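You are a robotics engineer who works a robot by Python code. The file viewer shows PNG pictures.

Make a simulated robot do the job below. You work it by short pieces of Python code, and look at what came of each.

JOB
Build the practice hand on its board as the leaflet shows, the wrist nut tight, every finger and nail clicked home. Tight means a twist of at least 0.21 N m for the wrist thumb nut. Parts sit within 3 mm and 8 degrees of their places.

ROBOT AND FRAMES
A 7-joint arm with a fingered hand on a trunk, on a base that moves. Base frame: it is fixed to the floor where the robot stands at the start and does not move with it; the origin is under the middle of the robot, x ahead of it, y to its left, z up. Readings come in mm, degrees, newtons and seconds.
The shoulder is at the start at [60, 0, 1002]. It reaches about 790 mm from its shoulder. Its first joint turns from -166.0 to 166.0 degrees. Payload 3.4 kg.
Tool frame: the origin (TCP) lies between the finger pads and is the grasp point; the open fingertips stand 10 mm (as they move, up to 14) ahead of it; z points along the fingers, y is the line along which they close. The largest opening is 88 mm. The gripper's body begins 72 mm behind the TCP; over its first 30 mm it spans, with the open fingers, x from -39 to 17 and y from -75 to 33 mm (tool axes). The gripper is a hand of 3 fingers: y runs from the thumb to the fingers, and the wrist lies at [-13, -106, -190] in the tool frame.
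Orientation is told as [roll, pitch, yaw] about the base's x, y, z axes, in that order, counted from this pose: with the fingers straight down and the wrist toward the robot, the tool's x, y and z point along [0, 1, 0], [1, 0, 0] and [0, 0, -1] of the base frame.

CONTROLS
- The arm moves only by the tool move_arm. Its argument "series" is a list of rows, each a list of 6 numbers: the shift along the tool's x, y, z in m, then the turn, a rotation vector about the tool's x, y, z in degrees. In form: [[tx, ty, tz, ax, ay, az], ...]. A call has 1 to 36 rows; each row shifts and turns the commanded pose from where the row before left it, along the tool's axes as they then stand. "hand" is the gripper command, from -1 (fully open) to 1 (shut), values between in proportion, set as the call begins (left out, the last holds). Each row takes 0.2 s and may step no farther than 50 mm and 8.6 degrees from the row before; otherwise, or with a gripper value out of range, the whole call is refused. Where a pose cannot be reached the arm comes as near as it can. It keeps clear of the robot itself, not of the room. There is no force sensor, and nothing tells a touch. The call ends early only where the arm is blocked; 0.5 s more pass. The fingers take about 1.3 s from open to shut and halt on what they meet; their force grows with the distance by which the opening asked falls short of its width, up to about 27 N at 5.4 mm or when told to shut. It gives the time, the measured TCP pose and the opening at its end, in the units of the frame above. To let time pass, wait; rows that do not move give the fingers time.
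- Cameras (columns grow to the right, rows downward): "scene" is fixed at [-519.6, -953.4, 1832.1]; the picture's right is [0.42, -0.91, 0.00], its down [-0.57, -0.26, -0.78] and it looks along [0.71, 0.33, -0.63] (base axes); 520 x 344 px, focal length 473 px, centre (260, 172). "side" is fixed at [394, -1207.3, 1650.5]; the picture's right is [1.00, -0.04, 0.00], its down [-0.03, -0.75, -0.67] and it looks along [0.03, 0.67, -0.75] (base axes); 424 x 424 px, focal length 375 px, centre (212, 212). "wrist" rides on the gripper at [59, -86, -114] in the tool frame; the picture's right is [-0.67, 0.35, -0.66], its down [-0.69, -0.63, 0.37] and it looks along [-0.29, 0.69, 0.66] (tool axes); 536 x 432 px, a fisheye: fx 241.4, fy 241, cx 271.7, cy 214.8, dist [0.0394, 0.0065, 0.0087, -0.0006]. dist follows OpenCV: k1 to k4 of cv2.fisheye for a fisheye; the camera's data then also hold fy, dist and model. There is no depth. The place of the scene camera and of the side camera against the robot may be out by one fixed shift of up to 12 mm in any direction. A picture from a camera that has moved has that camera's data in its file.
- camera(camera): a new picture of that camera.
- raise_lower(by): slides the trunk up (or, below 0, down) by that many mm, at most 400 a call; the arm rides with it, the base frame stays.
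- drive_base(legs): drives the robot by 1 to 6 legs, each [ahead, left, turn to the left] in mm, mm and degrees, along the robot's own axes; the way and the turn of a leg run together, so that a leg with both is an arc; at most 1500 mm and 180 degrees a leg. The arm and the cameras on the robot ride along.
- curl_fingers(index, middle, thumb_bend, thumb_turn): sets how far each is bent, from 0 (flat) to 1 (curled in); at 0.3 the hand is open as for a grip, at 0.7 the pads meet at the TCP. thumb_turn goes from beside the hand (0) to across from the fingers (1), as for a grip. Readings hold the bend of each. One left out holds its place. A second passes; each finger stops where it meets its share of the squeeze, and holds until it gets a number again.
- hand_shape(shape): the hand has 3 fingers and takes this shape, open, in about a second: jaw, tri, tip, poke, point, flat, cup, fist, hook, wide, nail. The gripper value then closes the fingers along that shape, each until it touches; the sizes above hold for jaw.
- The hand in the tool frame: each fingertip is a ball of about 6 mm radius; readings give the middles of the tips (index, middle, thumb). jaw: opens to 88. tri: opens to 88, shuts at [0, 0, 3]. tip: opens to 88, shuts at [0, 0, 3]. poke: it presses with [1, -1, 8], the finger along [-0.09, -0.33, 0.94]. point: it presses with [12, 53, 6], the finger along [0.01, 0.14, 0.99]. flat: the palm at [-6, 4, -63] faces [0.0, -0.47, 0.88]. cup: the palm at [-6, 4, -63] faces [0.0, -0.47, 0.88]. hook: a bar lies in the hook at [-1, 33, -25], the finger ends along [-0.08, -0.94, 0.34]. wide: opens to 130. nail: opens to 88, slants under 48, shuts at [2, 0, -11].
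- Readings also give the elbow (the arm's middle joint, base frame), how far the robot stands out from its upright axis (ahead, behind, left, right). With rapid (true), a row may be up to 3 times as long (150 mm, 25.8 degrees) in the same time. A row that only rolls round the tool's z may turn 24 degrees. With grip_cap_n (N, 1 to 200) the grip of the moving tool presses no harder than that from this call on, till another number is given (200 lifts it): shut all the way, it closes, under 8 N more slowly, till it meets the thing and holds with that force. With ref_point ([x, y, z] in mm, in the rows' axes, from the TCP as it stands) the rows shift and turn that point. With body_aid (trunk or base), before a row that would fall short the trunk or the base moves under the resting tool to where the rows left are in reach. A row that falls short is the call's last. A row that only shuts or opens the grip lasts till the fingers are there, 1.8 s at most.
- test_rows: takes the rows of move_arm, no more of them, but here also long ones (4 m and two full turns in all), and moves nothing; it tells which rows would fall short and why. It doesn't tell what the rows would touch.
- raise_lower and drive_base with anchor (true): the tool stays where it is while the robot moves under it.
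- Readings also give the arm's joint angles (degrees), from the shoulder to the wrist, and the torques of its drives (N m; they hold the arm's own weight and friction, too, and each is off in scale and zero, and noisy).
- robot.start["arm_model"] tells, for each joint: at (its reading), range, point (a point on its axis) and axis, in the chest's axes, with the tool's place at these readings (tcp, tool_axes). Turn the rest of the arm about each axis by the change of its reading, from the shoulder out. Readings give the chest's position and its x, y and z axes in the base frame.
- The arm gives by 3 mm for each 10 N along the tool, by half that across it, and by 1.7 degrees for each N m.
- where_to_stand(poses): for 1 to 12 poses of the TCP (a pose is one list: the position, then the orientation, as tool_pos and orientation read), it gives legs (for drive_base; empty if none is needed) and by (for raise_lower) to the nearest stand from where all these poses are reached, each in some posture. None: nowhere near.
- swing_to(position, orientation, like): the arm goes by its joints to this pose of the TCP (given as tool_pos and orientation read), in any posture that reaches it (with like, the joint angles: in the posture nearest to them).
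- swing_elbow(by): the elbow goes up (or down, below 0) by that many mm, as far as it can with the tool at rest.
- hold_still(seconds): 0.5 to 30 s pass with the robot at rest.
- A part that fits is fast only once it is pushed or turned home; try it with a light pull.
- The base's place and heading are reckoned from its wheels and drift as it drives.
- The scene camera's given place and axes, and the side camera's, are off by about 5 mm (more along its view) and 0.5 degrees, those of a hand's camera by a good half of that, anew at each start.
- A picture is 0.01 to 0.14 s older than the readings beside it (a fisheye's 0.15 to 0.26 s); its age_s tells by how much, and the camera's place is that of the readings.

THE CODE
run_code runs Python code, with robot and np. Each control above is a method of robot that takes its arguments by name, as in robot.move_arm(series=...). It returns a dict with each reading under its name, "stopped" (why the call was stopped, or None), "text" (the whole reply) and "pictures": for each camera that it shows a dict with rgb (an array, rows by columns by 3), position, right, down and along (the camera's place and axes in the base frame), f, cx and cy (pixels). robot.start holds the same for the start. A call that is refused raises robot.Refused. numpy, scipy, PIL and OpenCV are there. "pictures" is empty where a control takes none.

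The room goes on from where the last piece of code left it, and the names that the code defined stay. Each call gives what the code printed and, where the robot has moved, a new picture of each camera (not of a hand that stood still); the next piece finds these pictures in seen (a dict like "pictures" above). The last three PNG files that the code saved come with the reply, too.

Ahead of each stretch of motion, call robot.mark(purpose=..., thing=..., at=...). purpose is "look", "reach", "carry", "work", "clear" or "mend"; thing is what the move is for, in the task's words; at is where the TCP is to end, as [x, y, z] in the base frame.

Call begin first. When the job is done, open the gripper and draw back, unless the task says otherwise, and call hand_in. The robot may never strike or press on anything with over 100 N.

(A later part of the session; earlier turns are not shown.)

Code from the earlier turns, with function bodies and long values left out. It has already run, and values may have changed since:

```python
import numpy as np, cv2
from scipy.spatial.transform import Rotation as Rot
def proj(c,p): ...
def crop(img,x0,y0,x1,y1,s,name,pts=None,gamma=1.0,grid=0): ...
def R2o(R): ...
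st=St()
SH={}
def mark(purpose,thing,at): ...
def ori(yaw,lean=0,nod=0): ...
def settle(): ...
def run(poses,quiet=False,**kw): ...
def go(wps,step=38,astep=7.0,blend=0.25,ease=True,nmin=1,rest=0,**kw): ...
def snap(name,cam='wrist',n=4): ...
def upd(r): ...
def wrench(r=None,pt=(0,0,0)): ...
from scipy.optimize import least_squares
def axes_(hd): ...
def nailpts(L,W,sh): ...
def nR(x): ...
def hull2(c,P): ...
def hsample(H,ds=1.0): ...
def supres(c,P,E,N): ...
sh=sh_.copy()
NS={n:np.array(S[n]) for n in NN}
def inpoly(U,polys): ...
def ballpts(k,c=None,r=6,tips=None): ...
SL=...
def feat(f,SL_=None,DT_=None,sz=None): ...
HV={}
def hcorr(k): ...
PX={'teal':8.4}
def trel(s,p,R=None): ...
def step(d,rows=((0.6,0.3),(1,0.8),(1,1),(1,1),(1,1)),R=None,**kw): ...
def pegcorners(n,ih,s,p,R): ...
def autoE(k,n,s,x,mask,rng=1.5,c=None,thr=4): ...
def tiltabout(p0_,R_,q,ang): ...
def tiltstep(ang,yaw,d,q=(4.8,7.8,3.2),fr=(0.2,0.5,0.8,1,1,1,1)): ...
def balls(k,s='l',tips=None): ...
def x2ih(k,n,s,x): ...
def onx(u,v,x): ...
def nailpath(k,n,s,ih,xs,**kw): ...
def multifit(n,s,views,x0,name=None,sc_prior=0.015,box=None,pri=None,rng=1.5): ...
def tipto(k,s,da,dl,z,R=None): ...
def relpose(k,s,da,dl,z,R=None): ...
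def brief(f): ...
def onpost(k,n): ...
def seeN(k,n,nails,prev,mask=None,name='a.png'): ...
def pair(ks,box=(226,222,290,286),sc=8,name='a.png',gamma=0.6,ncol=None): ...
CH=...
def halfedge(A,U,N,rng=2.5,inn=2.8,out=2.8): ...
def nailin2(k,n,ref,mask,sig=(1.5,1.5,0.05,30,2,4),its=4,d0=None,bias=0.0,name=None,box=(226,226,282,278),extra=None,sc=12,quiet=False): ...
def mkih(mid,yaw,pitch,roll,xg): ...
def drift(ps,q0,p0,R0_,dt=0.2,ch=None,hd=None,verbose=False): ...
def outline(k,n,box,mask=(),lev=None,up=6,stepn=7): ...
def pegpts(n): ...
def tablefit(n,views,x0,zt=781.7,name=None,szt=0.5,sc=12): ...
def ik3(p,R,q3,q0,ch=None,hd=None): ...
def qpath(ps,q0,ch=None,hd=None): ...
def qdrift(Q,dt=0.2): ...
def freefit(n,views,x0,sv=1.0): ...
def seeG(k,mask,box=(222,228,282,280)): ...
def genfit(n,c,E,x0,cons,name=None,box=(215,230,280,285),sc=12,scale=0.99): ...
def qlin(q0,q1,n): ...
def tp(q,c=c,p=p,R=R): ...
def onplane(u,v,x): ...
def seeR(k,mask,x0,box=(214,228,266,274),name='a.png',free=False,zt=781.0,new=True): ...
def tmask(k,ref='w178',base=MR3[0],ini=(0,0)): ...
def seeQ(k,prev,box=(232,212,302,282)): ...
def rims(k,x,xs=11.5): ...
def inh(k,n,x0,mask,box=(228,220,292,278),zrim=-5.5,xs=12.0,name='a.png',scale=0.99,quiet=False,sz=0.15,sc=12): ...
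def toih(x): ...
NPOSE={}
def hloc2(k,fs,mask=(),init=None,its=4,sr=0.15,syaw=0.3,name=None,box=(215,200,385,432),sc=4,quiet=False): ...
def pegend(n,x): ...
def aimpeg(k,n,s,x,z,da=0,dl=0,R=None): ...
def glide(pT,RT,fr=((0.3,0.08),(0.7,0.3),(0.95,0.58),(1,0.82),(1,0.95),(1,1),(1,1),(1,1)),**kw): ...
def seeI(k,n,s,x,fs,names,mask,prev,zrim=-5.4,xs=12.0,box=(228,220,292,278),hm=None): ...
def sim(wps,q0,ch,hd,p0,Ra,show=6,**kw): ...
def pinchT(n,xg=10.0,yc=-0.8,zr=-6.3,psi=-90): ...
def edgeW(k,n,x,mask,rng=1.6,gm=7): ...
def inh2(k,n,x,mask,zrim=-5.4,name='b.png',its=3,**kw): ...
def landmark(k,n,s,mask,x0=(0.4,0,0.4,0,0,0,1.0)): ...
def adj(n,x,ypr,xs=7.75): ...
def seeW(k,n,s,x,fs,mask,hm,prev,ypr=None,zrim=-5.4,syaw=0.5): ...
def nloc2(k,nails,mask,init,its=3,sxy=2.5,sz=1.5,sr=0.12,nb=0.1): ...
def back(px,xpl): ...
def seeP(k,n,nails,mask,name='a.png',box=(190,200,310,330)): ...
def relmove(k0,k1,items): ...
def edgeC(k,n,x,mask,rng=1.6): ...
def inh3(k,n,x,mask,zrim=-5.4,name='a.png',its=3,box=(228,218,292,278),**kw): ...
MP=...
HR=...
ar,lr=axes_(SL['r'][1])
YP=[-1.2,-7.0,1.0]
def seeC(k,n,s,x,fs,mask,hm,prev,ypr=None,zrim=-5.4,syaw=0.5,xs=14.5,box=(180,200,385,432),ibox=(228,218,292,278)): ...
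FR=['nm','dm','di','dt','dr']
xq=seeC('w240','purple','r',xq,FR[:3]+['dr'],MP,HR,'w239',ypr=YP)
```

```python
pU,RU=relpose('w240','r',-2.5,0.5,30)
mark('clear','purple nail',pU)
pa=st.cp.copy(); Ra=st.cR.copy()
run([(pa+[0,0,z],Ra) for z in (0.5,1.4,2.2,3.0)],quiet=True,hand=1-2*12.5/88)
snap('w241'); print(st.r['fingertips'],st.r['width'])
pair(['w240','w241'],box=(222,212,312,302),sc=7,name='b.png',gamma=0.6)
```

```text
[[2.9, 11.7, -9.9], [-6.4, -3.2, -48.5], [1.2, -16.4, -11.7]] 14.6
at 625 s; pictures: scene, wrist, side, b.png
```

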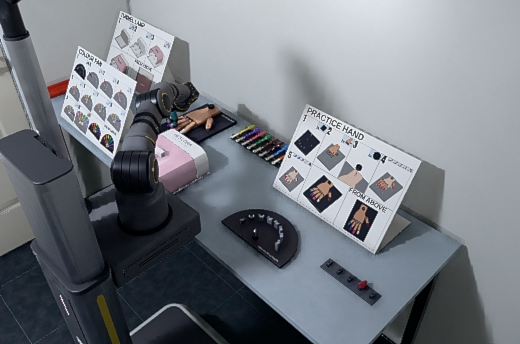

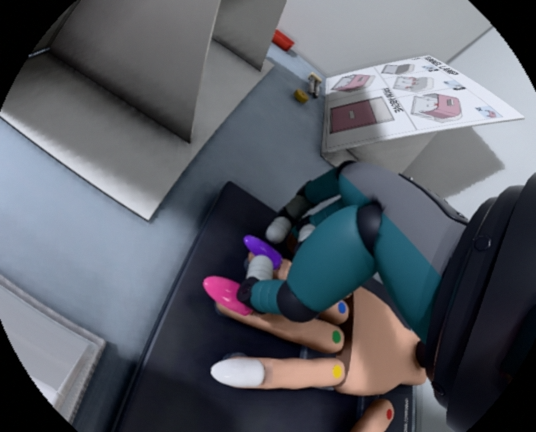

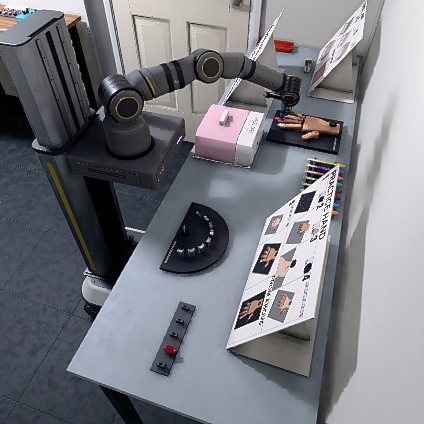

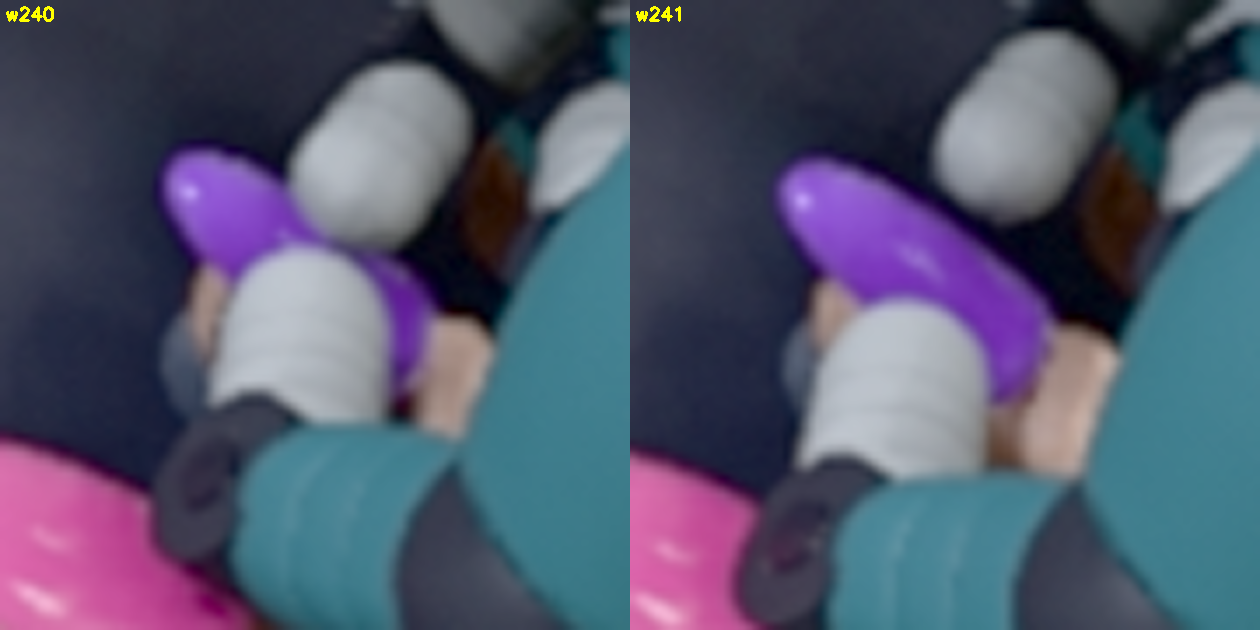

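```python
pU,RU=relpose('w236','r',-2.5,0.5,30)
P0=st.cp.copy(); Ra=st.cR.copy(); rv=Rot.from_matrix(RU@Ra.T).as_rotvec()
run([(P0+(pU-P0)*[f,f,g],Rot.from_rotvec(rv*f).as_matrix()@Ra) for f,g in ((0,0.12),(0.15,0.35),(0.5,0.65),(0.85,0.9),(1,1))],quiet=True)
mark('reach','purple nail',relpose('w236','r',-2.5,0.5,11)[0])
upd(robot.hand_shape(shape='jaw'))
snap('w242'); print(st.r['fingertips'],st.r['width'],st.r['time_s'],st.p-st.cp,st.q)
HV['w242']=HV['w236'].copy(); c=hcorr('w242'); pts=np.vstack([proj(c,feat(f)[0]) for f in ('st','di','dm','dt','dr')]+[hsample(hull2(c,NPOSE['m'][1]),2)[0]])
crop(SH['w242']['rgb']*1.0,150,170,390,432,4,'a.png',gamma=0.7,grid=20,pts=pts)
```

```text
[[3.9, 49.5, 3.5], [-10.4, 43.2, 3.8], [0.3, -48.0, 2.0]] 81.5 627.0 [-1.51  1.26  0.66] [ -50.8   66.5  -22.1   55.4 -116.   -42.5  106.3]
at 627 s; pictures: scene, wrist, side, a.png
```

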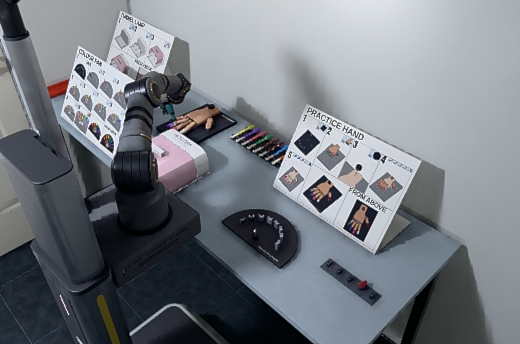

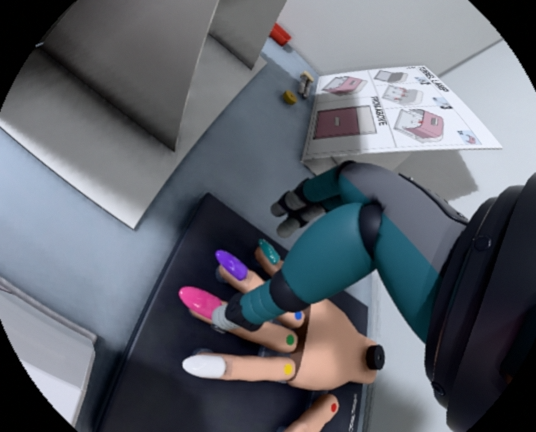

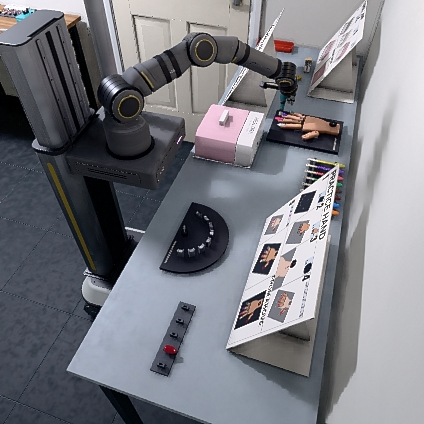

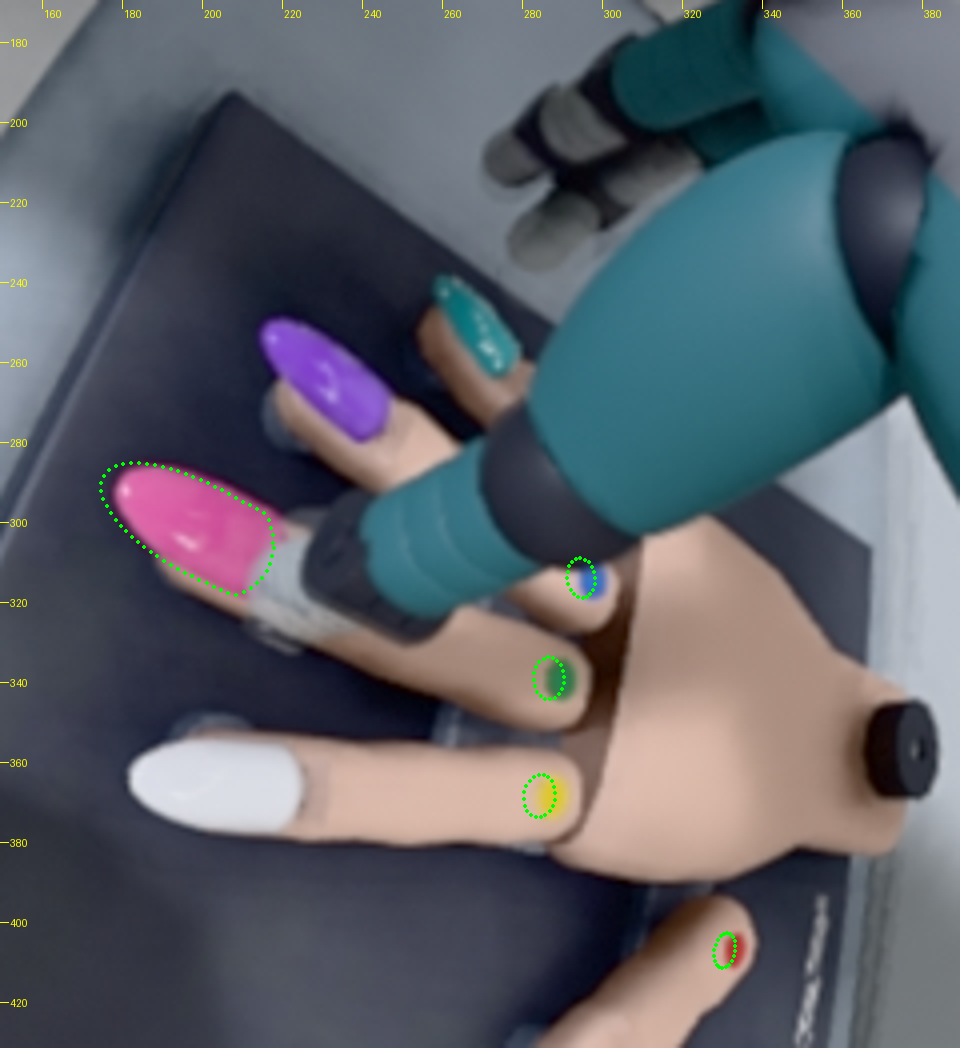

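```python
k='w242'
HJ=[[(209,322),(212,304),(222,294),(236,288),(268,276),(282,258),(330,170),(420,200),(420,300),(372,272),(345,292),(310,306),(296,311),(282,313),(262,326),(252,333),(222,335)]]
p,R=hloc2(k,['dm','di','dt'],mask=HJ,init=HV['w236']+[-2,0,0,0,0,0],its=3,quiet=True)
p,R=hloc2(k,['nm','dm','di','dt','dr'],mask=HJ,init=HV[k],syaw=0.5,name='c.png',box=(165,200,385,432)); print(trel('r',p),p-st.cp)
landmark(k,'purple','r',HJ); landmark(k,'white','i',HJ); landmark(k,'teal','l',HJ)
pD,RD=relpose(k,'r',-2.5,0.5,17.0); print(pD-st.cp,R2o(RD))
P0=st.cp.copy()
run([(P0+(pD-P0)*g,RD) for g in (0.05,0.12,0.25,0.4,0.6,0.8,0.95,1,1)],quiet=True,hand=0.96,grip_cap_n=27)
run([(pD,RD)]*2,quiet=True,hand=1)
snap('w243'); print(st.r['fingertips'],st.r['width'],st.r['time_s'],st.p-st.cp,wrench()[0].round(1))
HV['w243']=HV[k].copy(); c=hcorr('w243'); pts=np.vstack([proj(c,feat(f)[0]) for f in ('di','dm','dt','dr')]+[hsample(hull2(c,NPOSE[s][1]),2)[0] for s in 'mri'])
crop(SH['w243']['rgb']*1.0,160,170,400,432,4,'a.png',gamma=0.7,grid=20,pts=pts)
```

```text
hloc w242 [-1.04  0.96 -0.83  0.04 -0.05 -0.24] rms 0.57 sd [0.17 0.1  0.28 0.11 0.12 0.05] tool [687.78 258.73 847.65] [-0.15  0.   78.17] [44, 20, 20, 20, 14]
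[-3.34  0.97 29.58] [-1.78  0.87  1.06]
landmark purple [-0.12  0.06  0.33  1.39 -0.21  0.62  0.99] rms 0.28 72
landmark white [0.23 0.11 0.41 1.38 6.14 5.74 1.03] rms 1.14 73
landmark teal [ 0.04  0.08  0.5   1.11 -0.5   1.5   0.98] rms 0.52 52
[  0.73  -0.63 -12.58] [-0.01  0.09 78.33]
[[6.2, -0.7, 3.1], [-9.2, 0.1, 1.8], [-0.9, -2.0, 0.3]] 0.2 630.8 [1.19 1.21 2.64] [-0.1  0.1 -0.6]
at 631 s; pictures: scene, wrist, side, c.png, a.png
```

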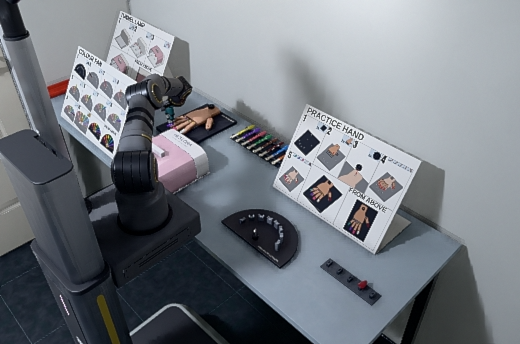

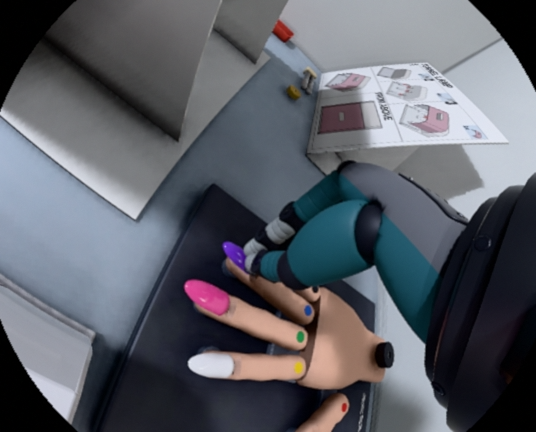

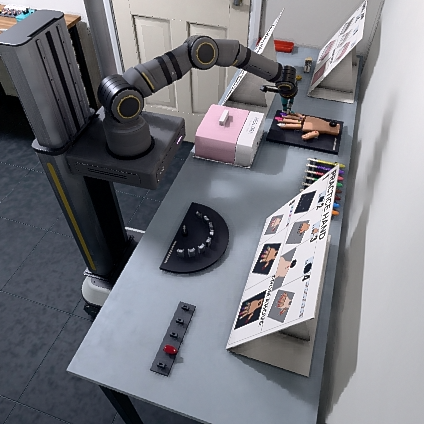

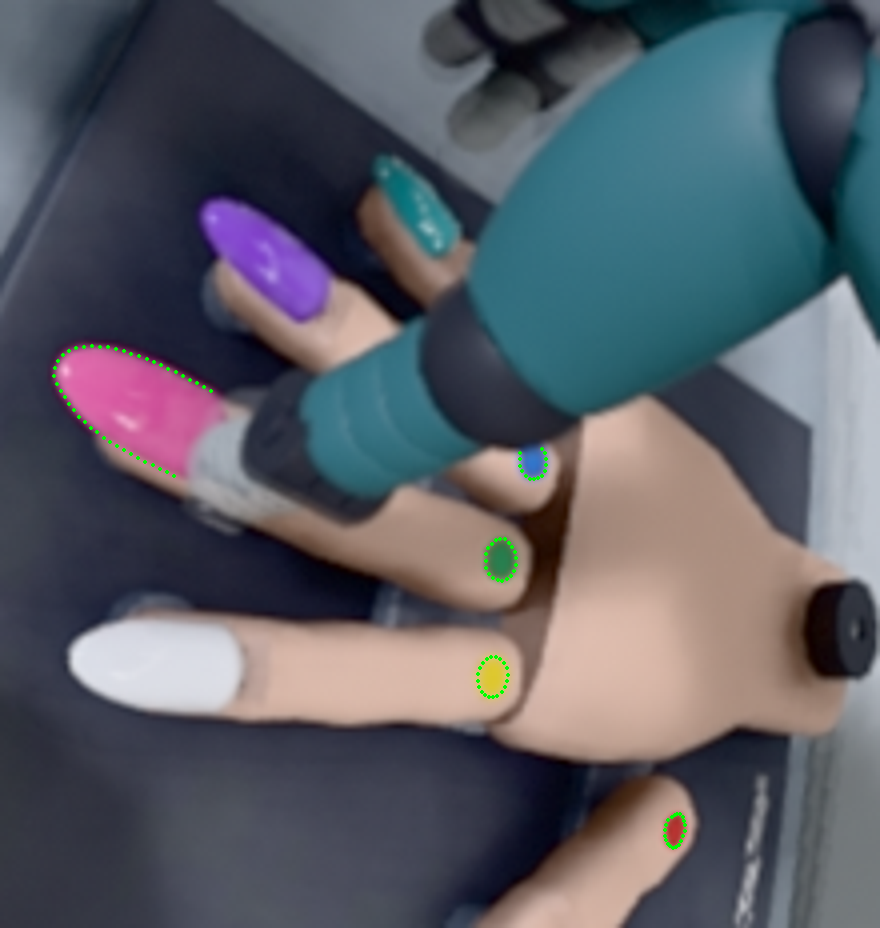

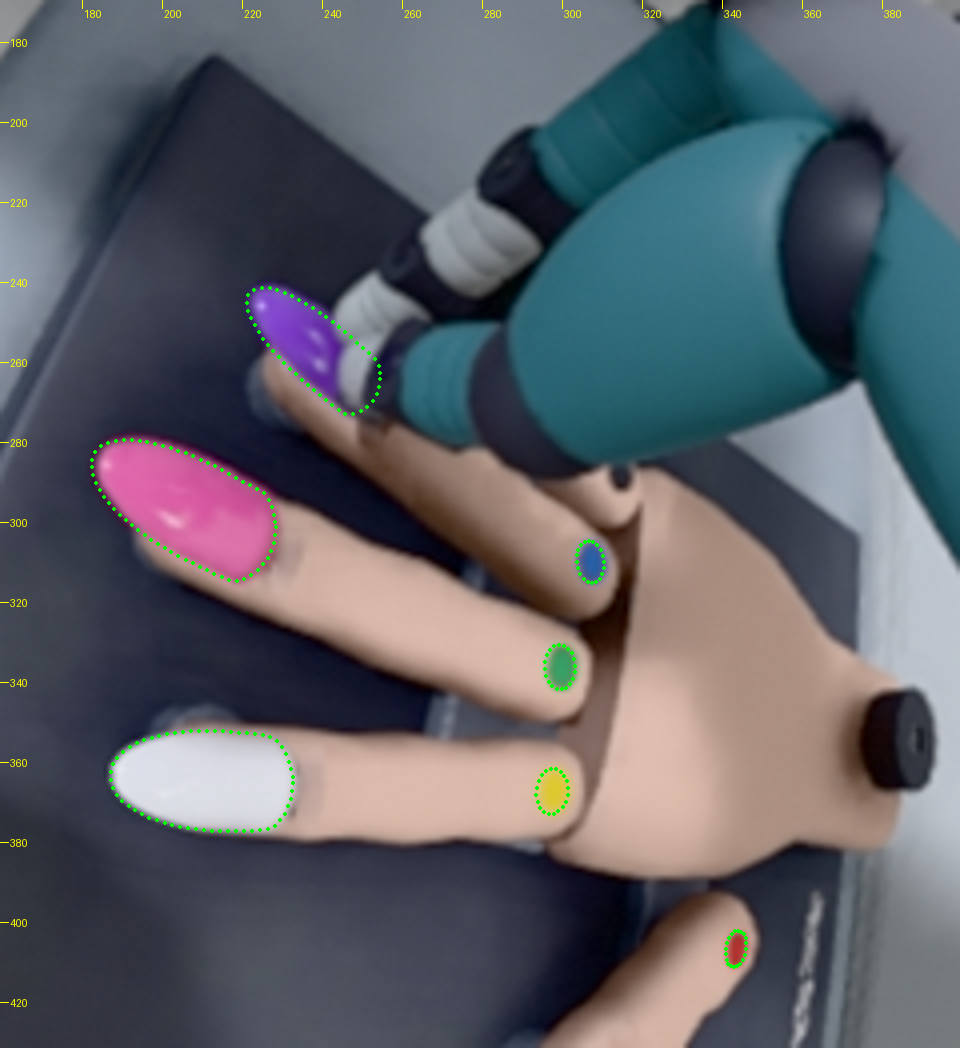

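```python
HS=[[(240,270),(241,246),(252,234),(262,224),(330,170),(420,200),(420,300),(372,268),(345,280),(316,288),(300,291),(280,284),(262,280),(250,278)]]
k='w243'; p,R=hloc2(k,['nm','nr','dm','di','dt','dr'],mask=HS,init=HV[k],syaw=0.5); e=trel('r',p); print(e,p-st.cp)
Wp=wrench()[0].copy()
mark('work','purple nail',relpose(k,'r',-2.0,0.7,9)[0])
pA,RA=relpose(k,'r',-2.0,0.7,12.0); pB=relpose(k,'r',-2.0,0.7,3.0)[0]; P0=st.cp.copy()
run([(P0+(pA-P0)*[1,1,0.5],RA),(pA,RA)]+[(pA+(pB-pA)*f,RA) for f in (0.3,0.55,0.8,1,1)],quiet=True)
def seeJ(k,s,fs,prev):
    snap(k); p,R=hloc2(k,fs,mask=HS,init=HV[prev],syaw=0.5,quiet=True); print(st.r['fingertips'],st.r['width'],'F',(wrench()[0]-Wp).round(1),'rel',trel(s,p),'located-cmd',(p-st.cp).round(1),'t',st.r['time_s'])
    pair([prev,k],box=(212,222,292,302),sc=8,name='b.png',gamma=0.6); return p,R
p,R=seeJ('w244','r',['nm','dm','di','dt','dr'],'w243')
```

```text
hloc w243 [-1.51  0.78 -0.95  0.06 -0.09 -0.06] rms 0.54 sd [0.12 0.08 0.2  0.1  0.1  0.05] tool [689.88 257.08 835.9 ] [-0.13 -0.1  78.22] [63, 26, 20, 20, 20, 20]
[-0.94 -0.22 17.84] [-0.4  -0.15  1.9 ]
[[4.9, -2.5, 2.7], [-9.9, -1.2, 0.8], [-1.9, 1.0, 0.0]] 0.2 F [-0.7 -4.  18.6] rel [-2.63  1.2  12.52] located-cmd [-0.9  0.5 11.4] t 632.4
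at 632 s; pictures: scene, wrist, side, b.png
```

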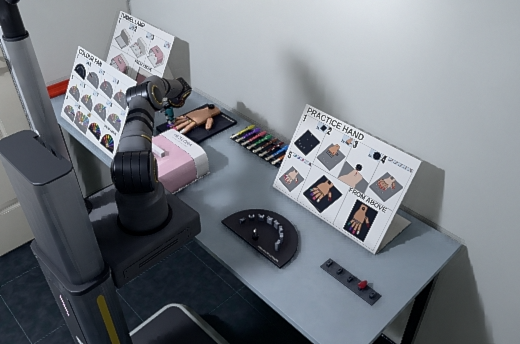

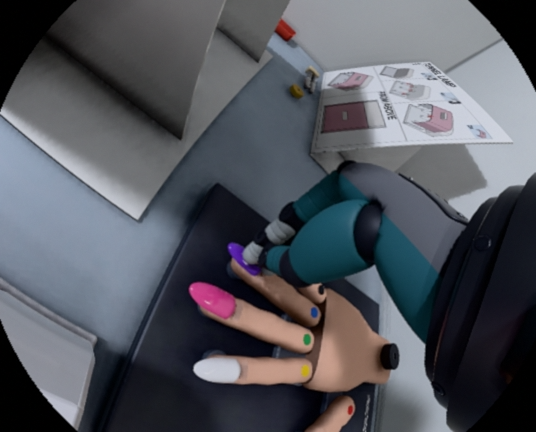

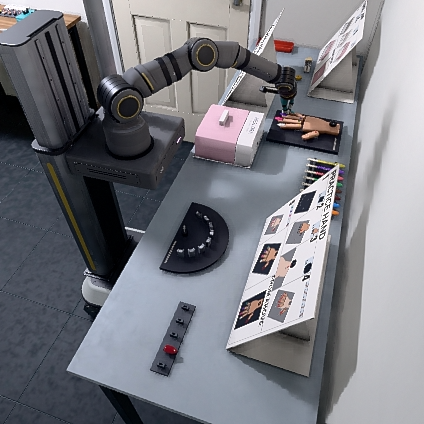

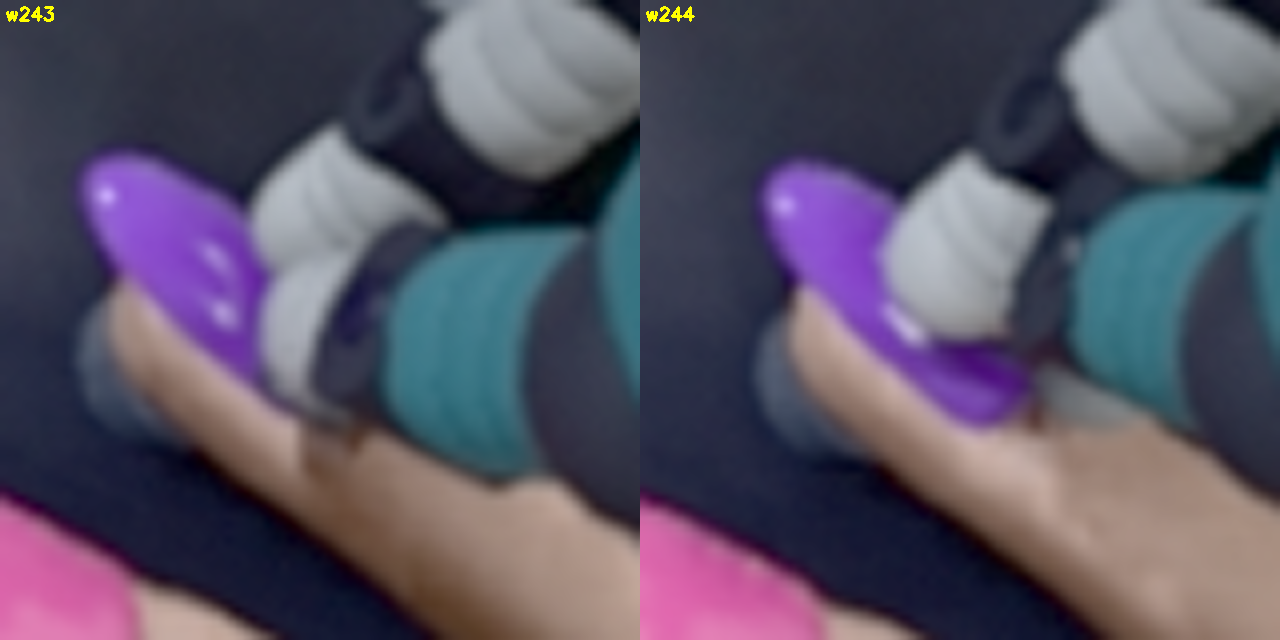

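```python
def lmfit(k,n,s,mask,x0=(0,0.05,0.33,1.4,-0.2,0.6,0.99),sig=(0.15,0.15,2,1,4,2,0.001),name=None):
    o,hd=SL[s]; a,l=axes_(hd); B=nailpts(*NS[n],sh); c=hcorr(k); im=c['rgb'].astype(float); x=np.array(x0,float)
    W=lambda x:(B*x[6]-[PX[n],0,0])@nR([0,0,0,hd+180+x[3],x[4],x[5]]).T+o+x[0]*a+x[1]*l+[0,0,x[2]]
    for it in range(3):
        U,N=hsample(hull2(c,W(x)),1.0); E,g=halfedge(CH[n](im),U,N,2.0 if it==0 else 1.2); m=~inpoly(U,mask)&(g>0.45*np.median(g))
        sol=least_squares(lambda x:np.r_[supres(c,W(x),E[m],N[m])/0.35,(x-x0)/sig],x); x=sol.x
    print(k,n,x.round(2),'rms',np.sqrt(np.mean(sol.fun**2)).round(2),m.sum())
    if name:
        U=hsample(hull2(c,W(np.array(x0,float))),1.0)[0]; lo=U.min(0).astype(int)-8; hi=U.max(0).astype(int)+8
        crop(c['rgb']*1.0,lo[0],lo[1],hi[0],hi[1],14,name,gamma=0.6,pts=U)
    return x
M44=[[(241,256),(243,247),(252,240),(262,224),(290,230),(290,290),(262,280),(260,266),(248,265)]]
for k,m in (('w242',HJ),('w243',HS),('w244',M44)): lmfit(k,'purple','r',m,name='a.png' if k=='w244' else 'c.png')
```

```text
w242 purple [-0.04  0.11  0.25  1.87  0.51  1.19  0.99] rms 0.28 93
w243 purple [ 0.03  0.04  0.51  1.57 -0.38  0.76  0.99] rms 0.23 53
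w244 purple [ 0.02  0.08 -0.14  1.96  1.13  2.    0.99] rms 0.38 70
at 632 s; pictures: c.png, a.png
```

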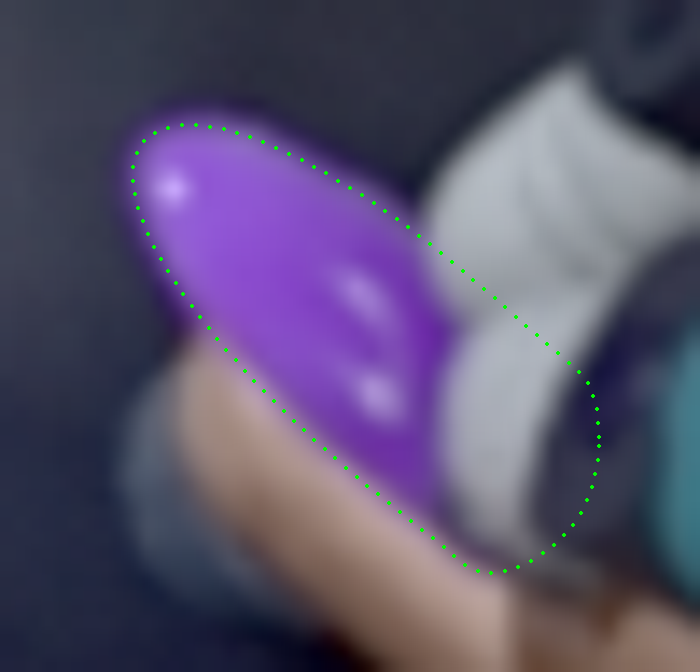

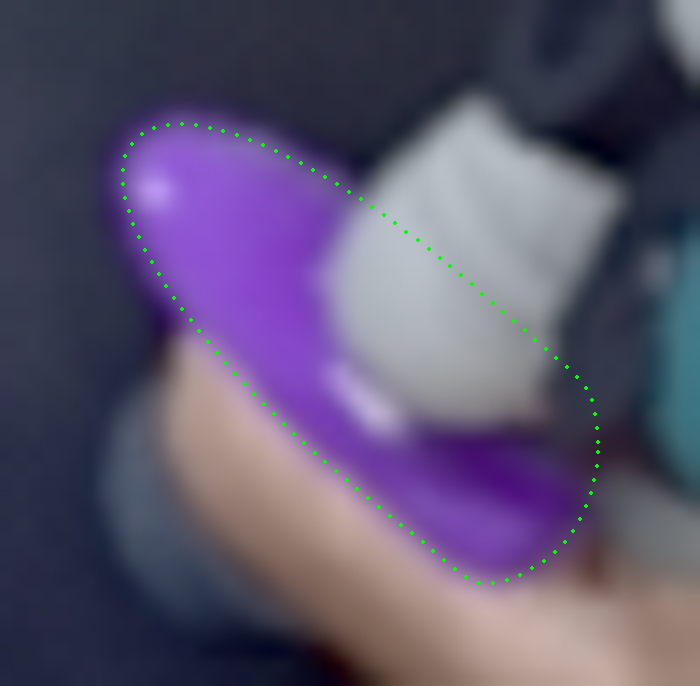

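```python
pM,RM=relpose('w243','m',1.5,0.7,19.5)
mark('reach','pink nail',relpose('w243','m',1.5,0.7,12)[0])
pU=relpose('w243','r',-2.0,0.7,24)[0]
go([(st.cp+[0,0,12],st.cR),(pU,st.cR),((pU+pM)/2+[0,0,4],ori(83.3)),(pM,RM)],step=12,astep=4,quiet=True,rest=2)
snap('w245'); print(st.r['fingertips'],st.r['width'],st.r['time_s'],st.p-st.cp,wrench()[0].round(1))
p,R=hloc2('w245',['ni','dm','di','dt'],mask=HS,init=HV['w243'],syaw=0.5,name='c.png',box=(165,190,385,432)); print(trel('m',p),p-st.cp)
c=hcorr('w245'); crop(SH['w245']['rgb']*1.0,205,195,305,295,9,'a.png',gamma=0.6,grid=10,pts=np.vstack([hsample(hull2(c,NPOSE[s][1]),2)[0] for s in 'mr']))
```

```text
[[4.9, -2.5, 2.7], [-9.7, -0.1, 3.2], [-1.9, 1.0, 0.0]] 0.2 634.1 [-0.63 -0.56  0.68] [-0.4 -0.2 -0.6]
hloc w245 [-0.6   0.61 -1.92 -0.09 -0.27 -0.77] rms 1.4 sd [0.23 0.17 0.43 0.14 0.16 0.07] tool [681.7  226.23 835.31] [-0.33  0.19 87.7 ] [47, 20, 20, 20]
[ 1.87  1.49 17.24] [-0.02  0.63 -0.36]
at 634 s; pictures: scene, wrist, side, c.png, a.png
```

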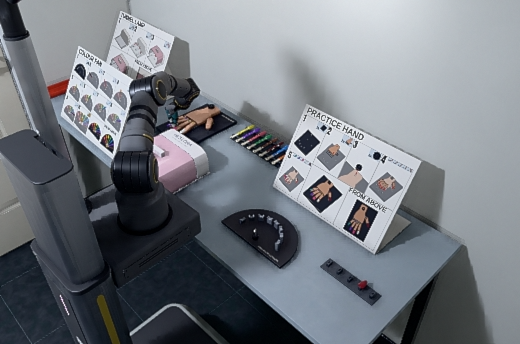

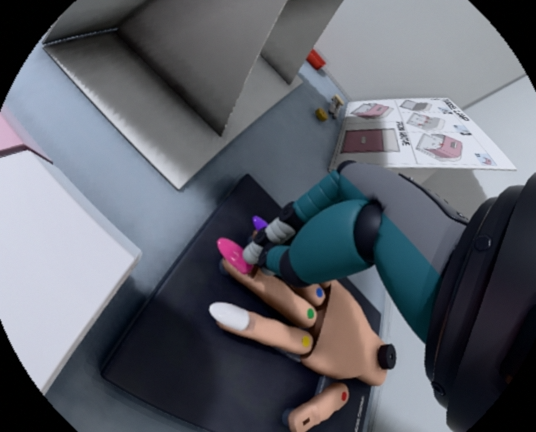

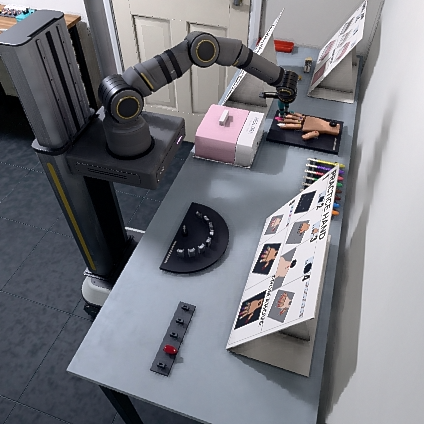

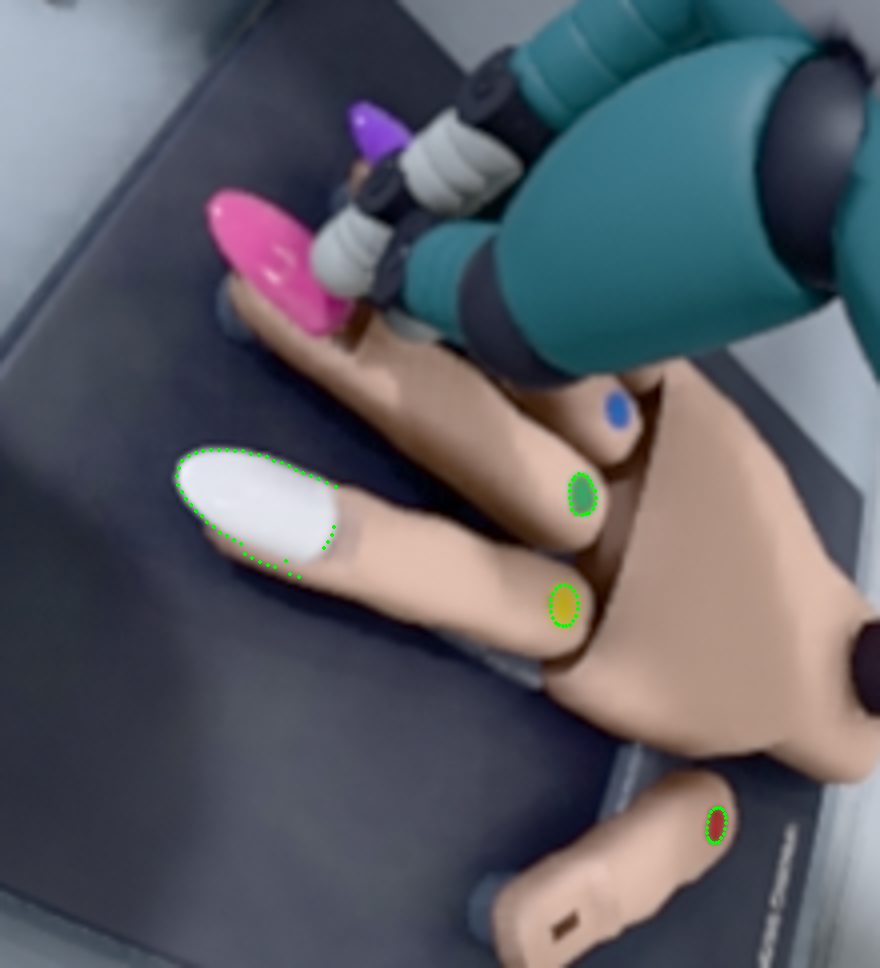

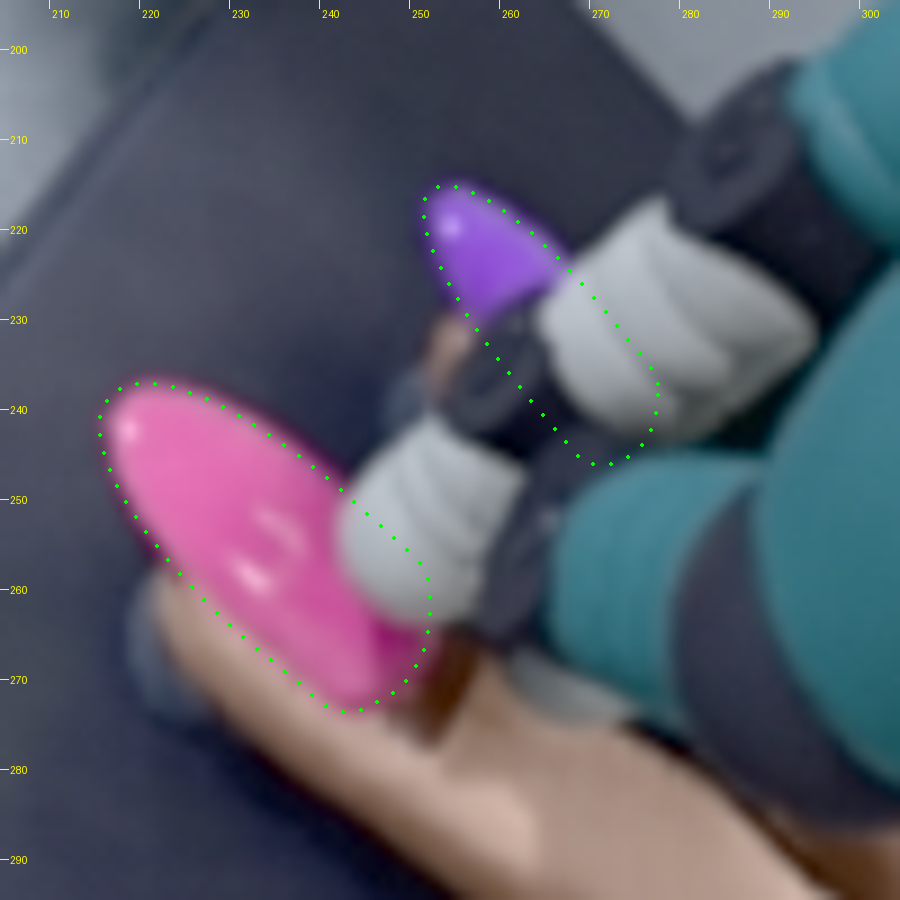

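```python
pH_,RH_=relpose('w245','m',0.0,0.4,17.0)
run([(pH_,RH_)]*4,quiet=True,hand=1-2*2.0/88)
snap('w246'); print(st.r['fingertips'],st.r['width'],st.r['time_s'],st.p-st.cp,wrench()[0].round(1))
HVv=[[(236,282),(238,258),(244,244),(252,230),(262,220),(330,170),(420,200),(420,300),(372,268),(345,284),(316,294),(300,297),(280,292),(262,290),(246,288)]]
p,R=hloc2('w246',['nm','dm','di','dt','st','dr'],mask=HVv,init=HV['w245'],syaw=0.5); print(trel('m',p),p-st.cp)
c=hcorr('w246'); crop(SH['w246']['rgb']*1.0,205,195,305,295,9,'a.png',gamma=0.6,grid=10,pts=np.vstack([hsample(hull2(c,NPOSE[s][1]),2)[0] for s in 'm']+[ballpts('w246',c=c)]))
```

```text
[[6.2, 6.9, 3.3], [-9.0, 7.0, 3.0], [0.1, -6.7, 1.9]] 2.6 635.0 [-0.41 -1.08  0.82] [-0.4 -0.3  0.1]
hloc w246 [-2.74 -0.67 -0.3   0.21 -0.07 -0.19] rms 0.58 sd [0.15 0.18 0.24 0.1  0.1  0.08] tool [678.31 224.12 835.55] [ 0.2  -0.29 88.77] [28, 20, 20, 20, 20, 12]
[-1.47 -0.72 17.49] [-1.51 -0.45  0.13]
at 635 s; pictures: scene, wrist, side, a.png
```

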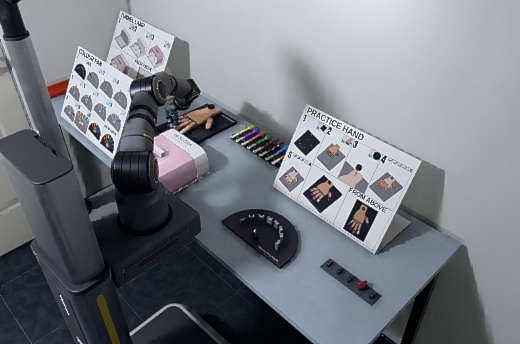

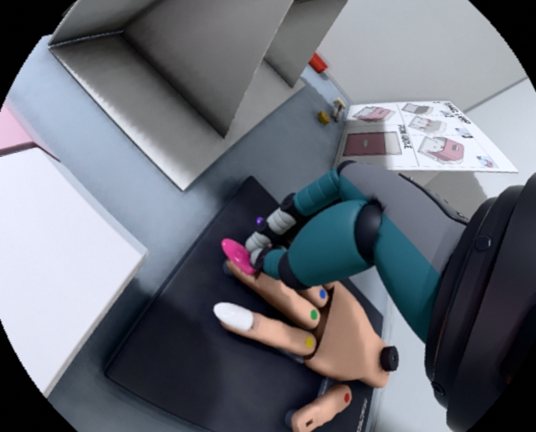

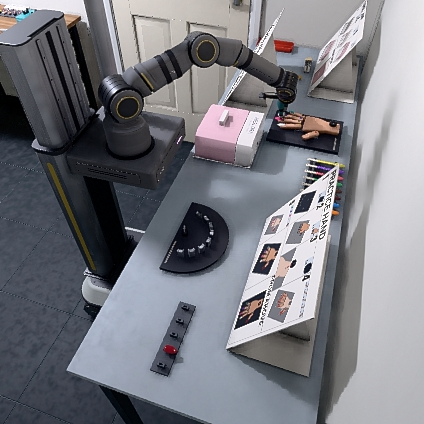

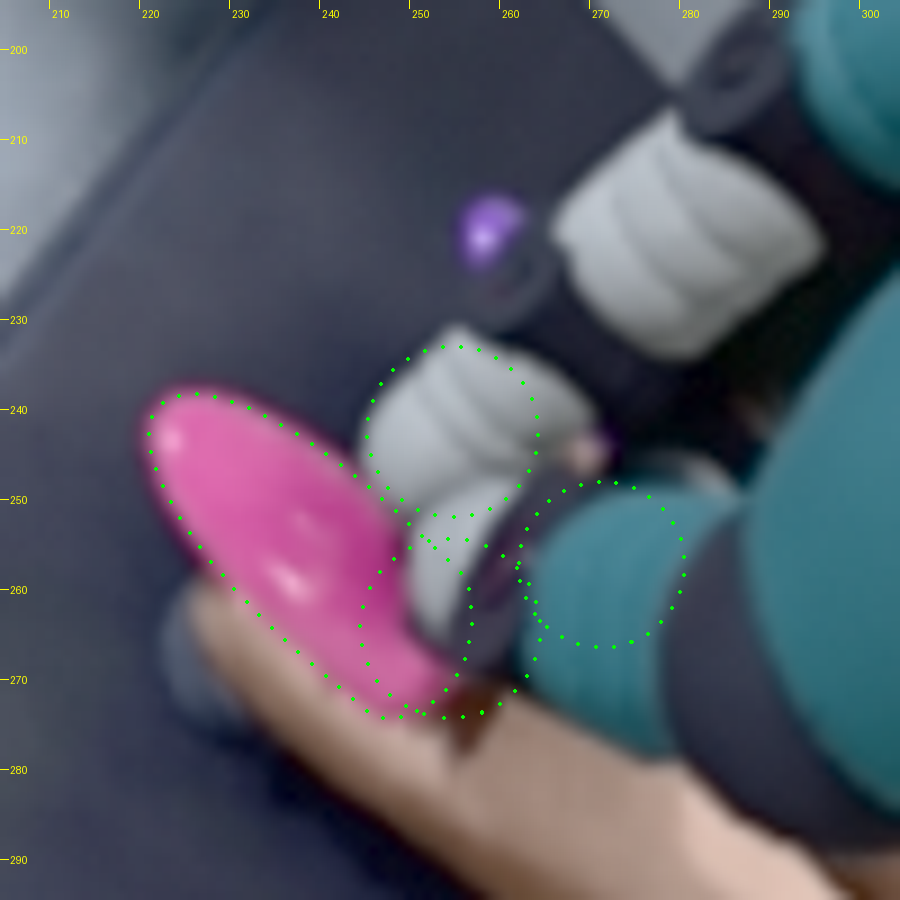

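```python
settle(); snap('w247'); print(st.r['fingertips'],st.r['width'],st.r['time_s'],st.r['bend'])
HV['w247']=HV['w246'].copy(); c=hcorr('w247'); crop(SH['w247']['rgb']*1.0,205,195,305,295,9,'a.png',gamma=0.6,grid=10,pts=ballpts('w247',c=c))
pair(['w243','w247'],box=(222,212,312,302),sc=7,name='b.png',gamma=0.6)
print([ (k,SH[k]['r']['fingertips'],SH[k]['r']['width']) for k in SH if k[0]=='w' and SH[k]['r'].get('shape')=='jaw' and SH[k]['r']['width']<4][-12:])
```

```text
[[5.9, 7.2, 3.1], [-9.0, 7.0, 3.0], [0.1, -6.7, 1.9]] 2.7 635.5 [0.7, 0.69, 0.69, 1.0]
[('w105', [[3.4, 7.8, 3.9], [-9.8, 7.5, 3.3], [-1.6, -13.3, 3.3]], 3.6), ('w106', [[3.4, 7.8, 3.9], [-8.6, 7.6, 3.4], [-1.6, -14.5, 4.1]], 3.5), ('w107', [[5.6, -1.0, 1.6], [-9.2, -0.1, 2.0], [-1.7, 0.9, -0.7]], 0.0), ('w108', [[5.5, -1.6, 1.9], [-8.4, 0.0, 2.8], [-1.7, 0.9, -0.7]], 0.0), ('w150', [[4.8, 5.1, 3.0], [-8.9, 6.1, 2.8], [0.6, -8.4, 2.5]], 3.5), ('w160', [[5.9, 4.1, 2.7], [-8.9, 2.0, 3.0], [0.2, -4.4, 3.4]], 0.0), ('w168', [[5.0, 8.5, 5.1], [-9.1, 8.8, 4.1], [-0.2, -12.2, 3.2]], 3.7), ('w243', [[6.2, -0.7, 3.1], [-9.2, 0.1, 1.8], [-0.9, -2.0, 0.3]], 0.2), ('w244', [[4.9, -2.5, 2.7], [-9.9, -1.2, 0.8], [-1.9, 1.0, 0.0]], 0.2), ('w245', [[4.9, -2.5, 2.7], [-9.7, -0.1, 3.2], [-1.9, 1.0, 0.0]], 0.2), ('w246', [[6.2, 6.9, 3.3], [-9.0, 7.0, 3.0], [0.1, -6.7, 1.9]], 2.6), ('w247', [[5.9, 7.2, 3.1], [-9.0, 7.0, 3.0], [0.1, -6.7, 1.9]], 2.7)]
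at 636 s; pictures: scene, wrist, side, a.png, b.png
```

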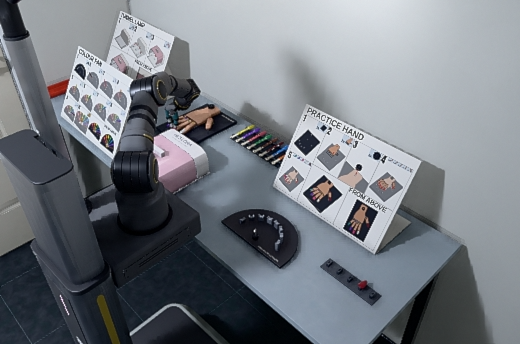

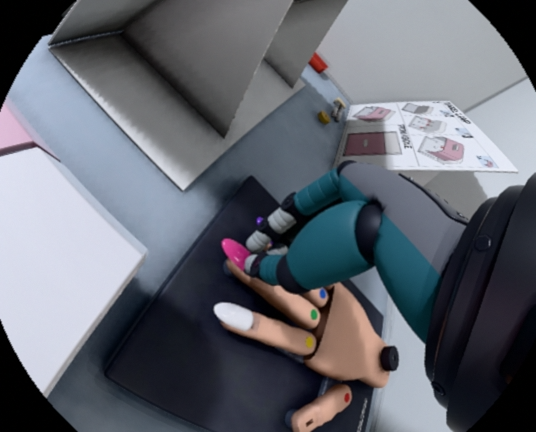

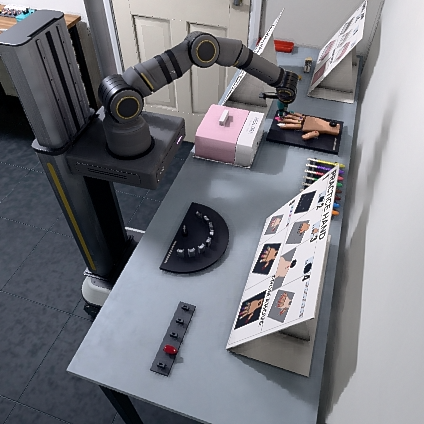

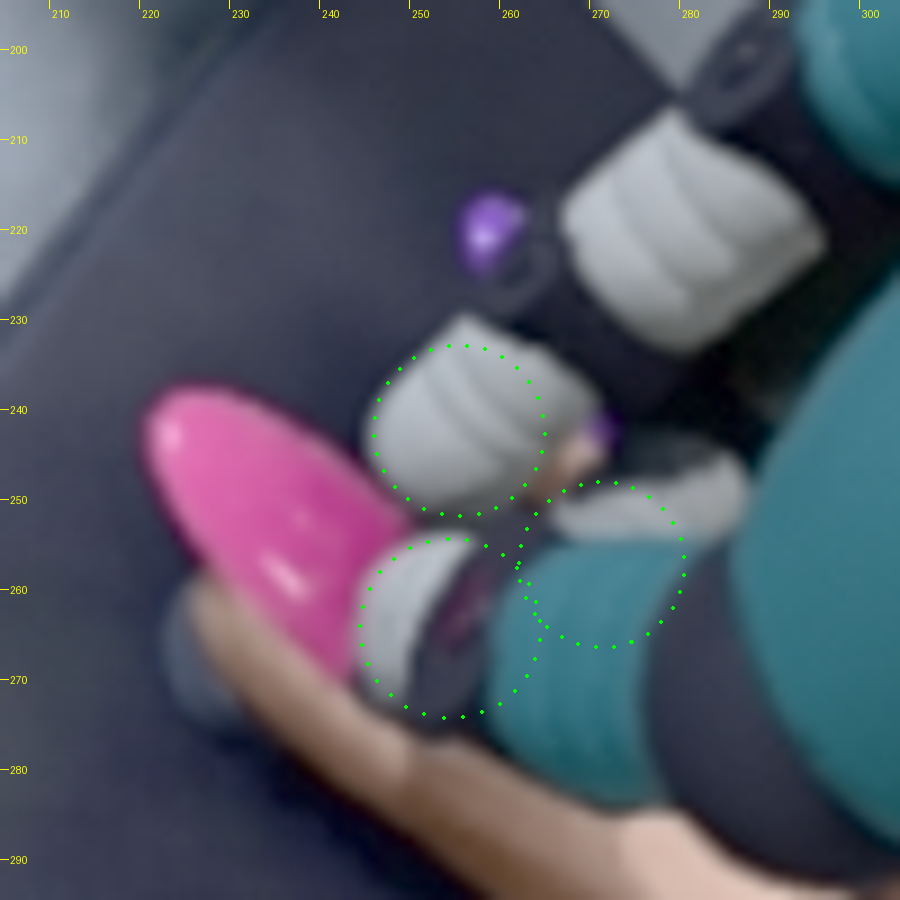

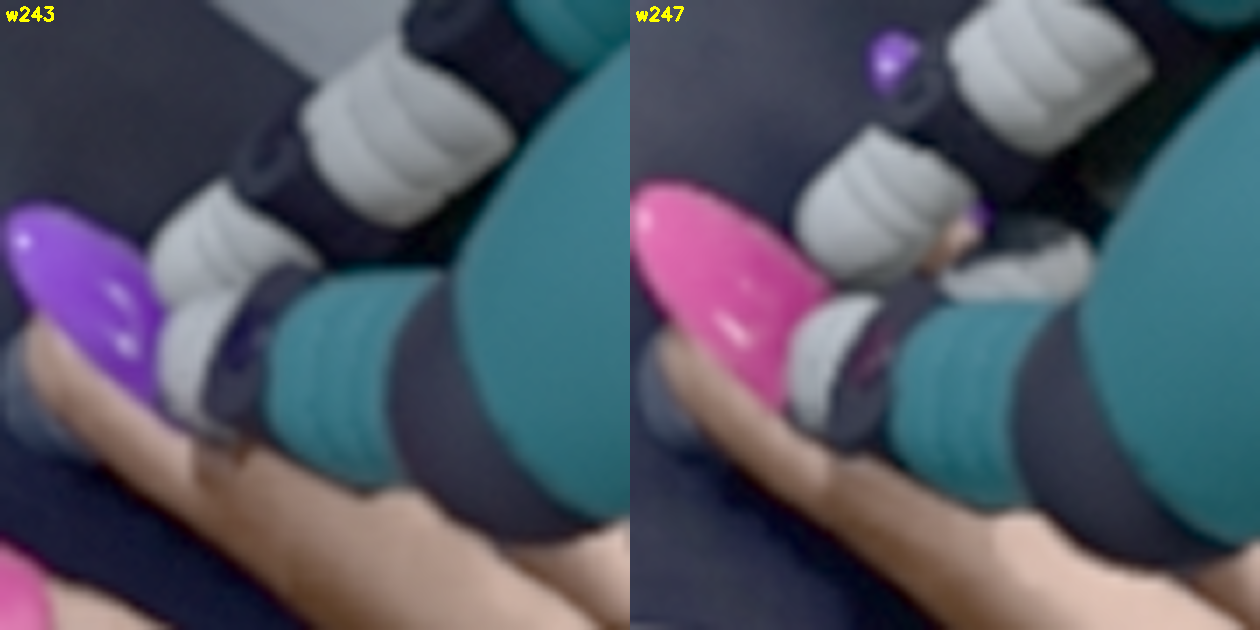

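```python
pH_,RH_=relpose('w246','m',1.3,1.2,17.0)
run([(pH_,RH_)]*3,quiet=True,hand=1)
snap('w248'); p,R=hloc2('w248',['nm','dm','di','dt','st','dr'],mask=HS,init=HV['w246'],syaw=0.5); print(st.r['fingertips'],trel('m',p),p-st.cp); lmfit('w248','pink','m',HS,x0=(0.16,0,0.3,-0.4,-0.2,2,1.0))
Wp=wrench()[0].copy(); k='w248'
def press(k,s,zc,da=1.3,dl=1.2,deep=10.5):
    pA,RA=relpose(k,s,da,dl,zc); pB=pA-[0,0,deep]; P0=st.cp.copy()
    run([(P0+(pA-P0)*[1,1,0.5],RA),(pA,RA)]+[(pA+(pB-pA)*f,RA) for f in (0.3,0.55,0.8,1,1)],quiet=True)
mark('work','pink nail',relpose(k,'m',1.3,1.2,12)[0])
press(k,'m',13.2)
p,R=seeJ('w249','m',['dm','di','dt','st','dr'],'w248')
lmfit('w249','pink','m',M44,x0=(0.16,0,0.3,-0.4,-0.2,2,1.0),name='a.png')
```

```text
hloc w248 [-2.29 -1.92 -0.96  0.19 -0.05 -0.11] rms 0.54 sd [0.14 0.16 0.22 0.09 0.1  0.08] tool [680.29 225.41 835.93] [ 0.25 -0.35 88.85] [36, 20, 20, 20, 20, 20]
[[4.3, -2.1, 1.9], [-10.0, 1.4, 2.2], [-1.1, 2.3, -0.2]] [ 0.48  0.63 17.87] [-2.35 -1.    0.99]
w248 pink [ 0.11  0.05  0.54 -0.15 -0.96  0.35  1.  ] rms 0.28 72
[[5.2, -3.3, 1.1], [-8.8, 2.1, 1.5], [-1.1, 2.3, -0.2]] 0.0 F [-0.5 -1.4 16.6] rel [ 1.2   2.39 12.67] located-cmd [-2.4  0.2 11. ] t 638.1
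w249 pink [ 0.09  0.02  0.22 -0.67 -2.5   0.46  1.  ] rms 0.27 88
at 638 s; pictures: scene, wrist, side, b.png, a.png
```

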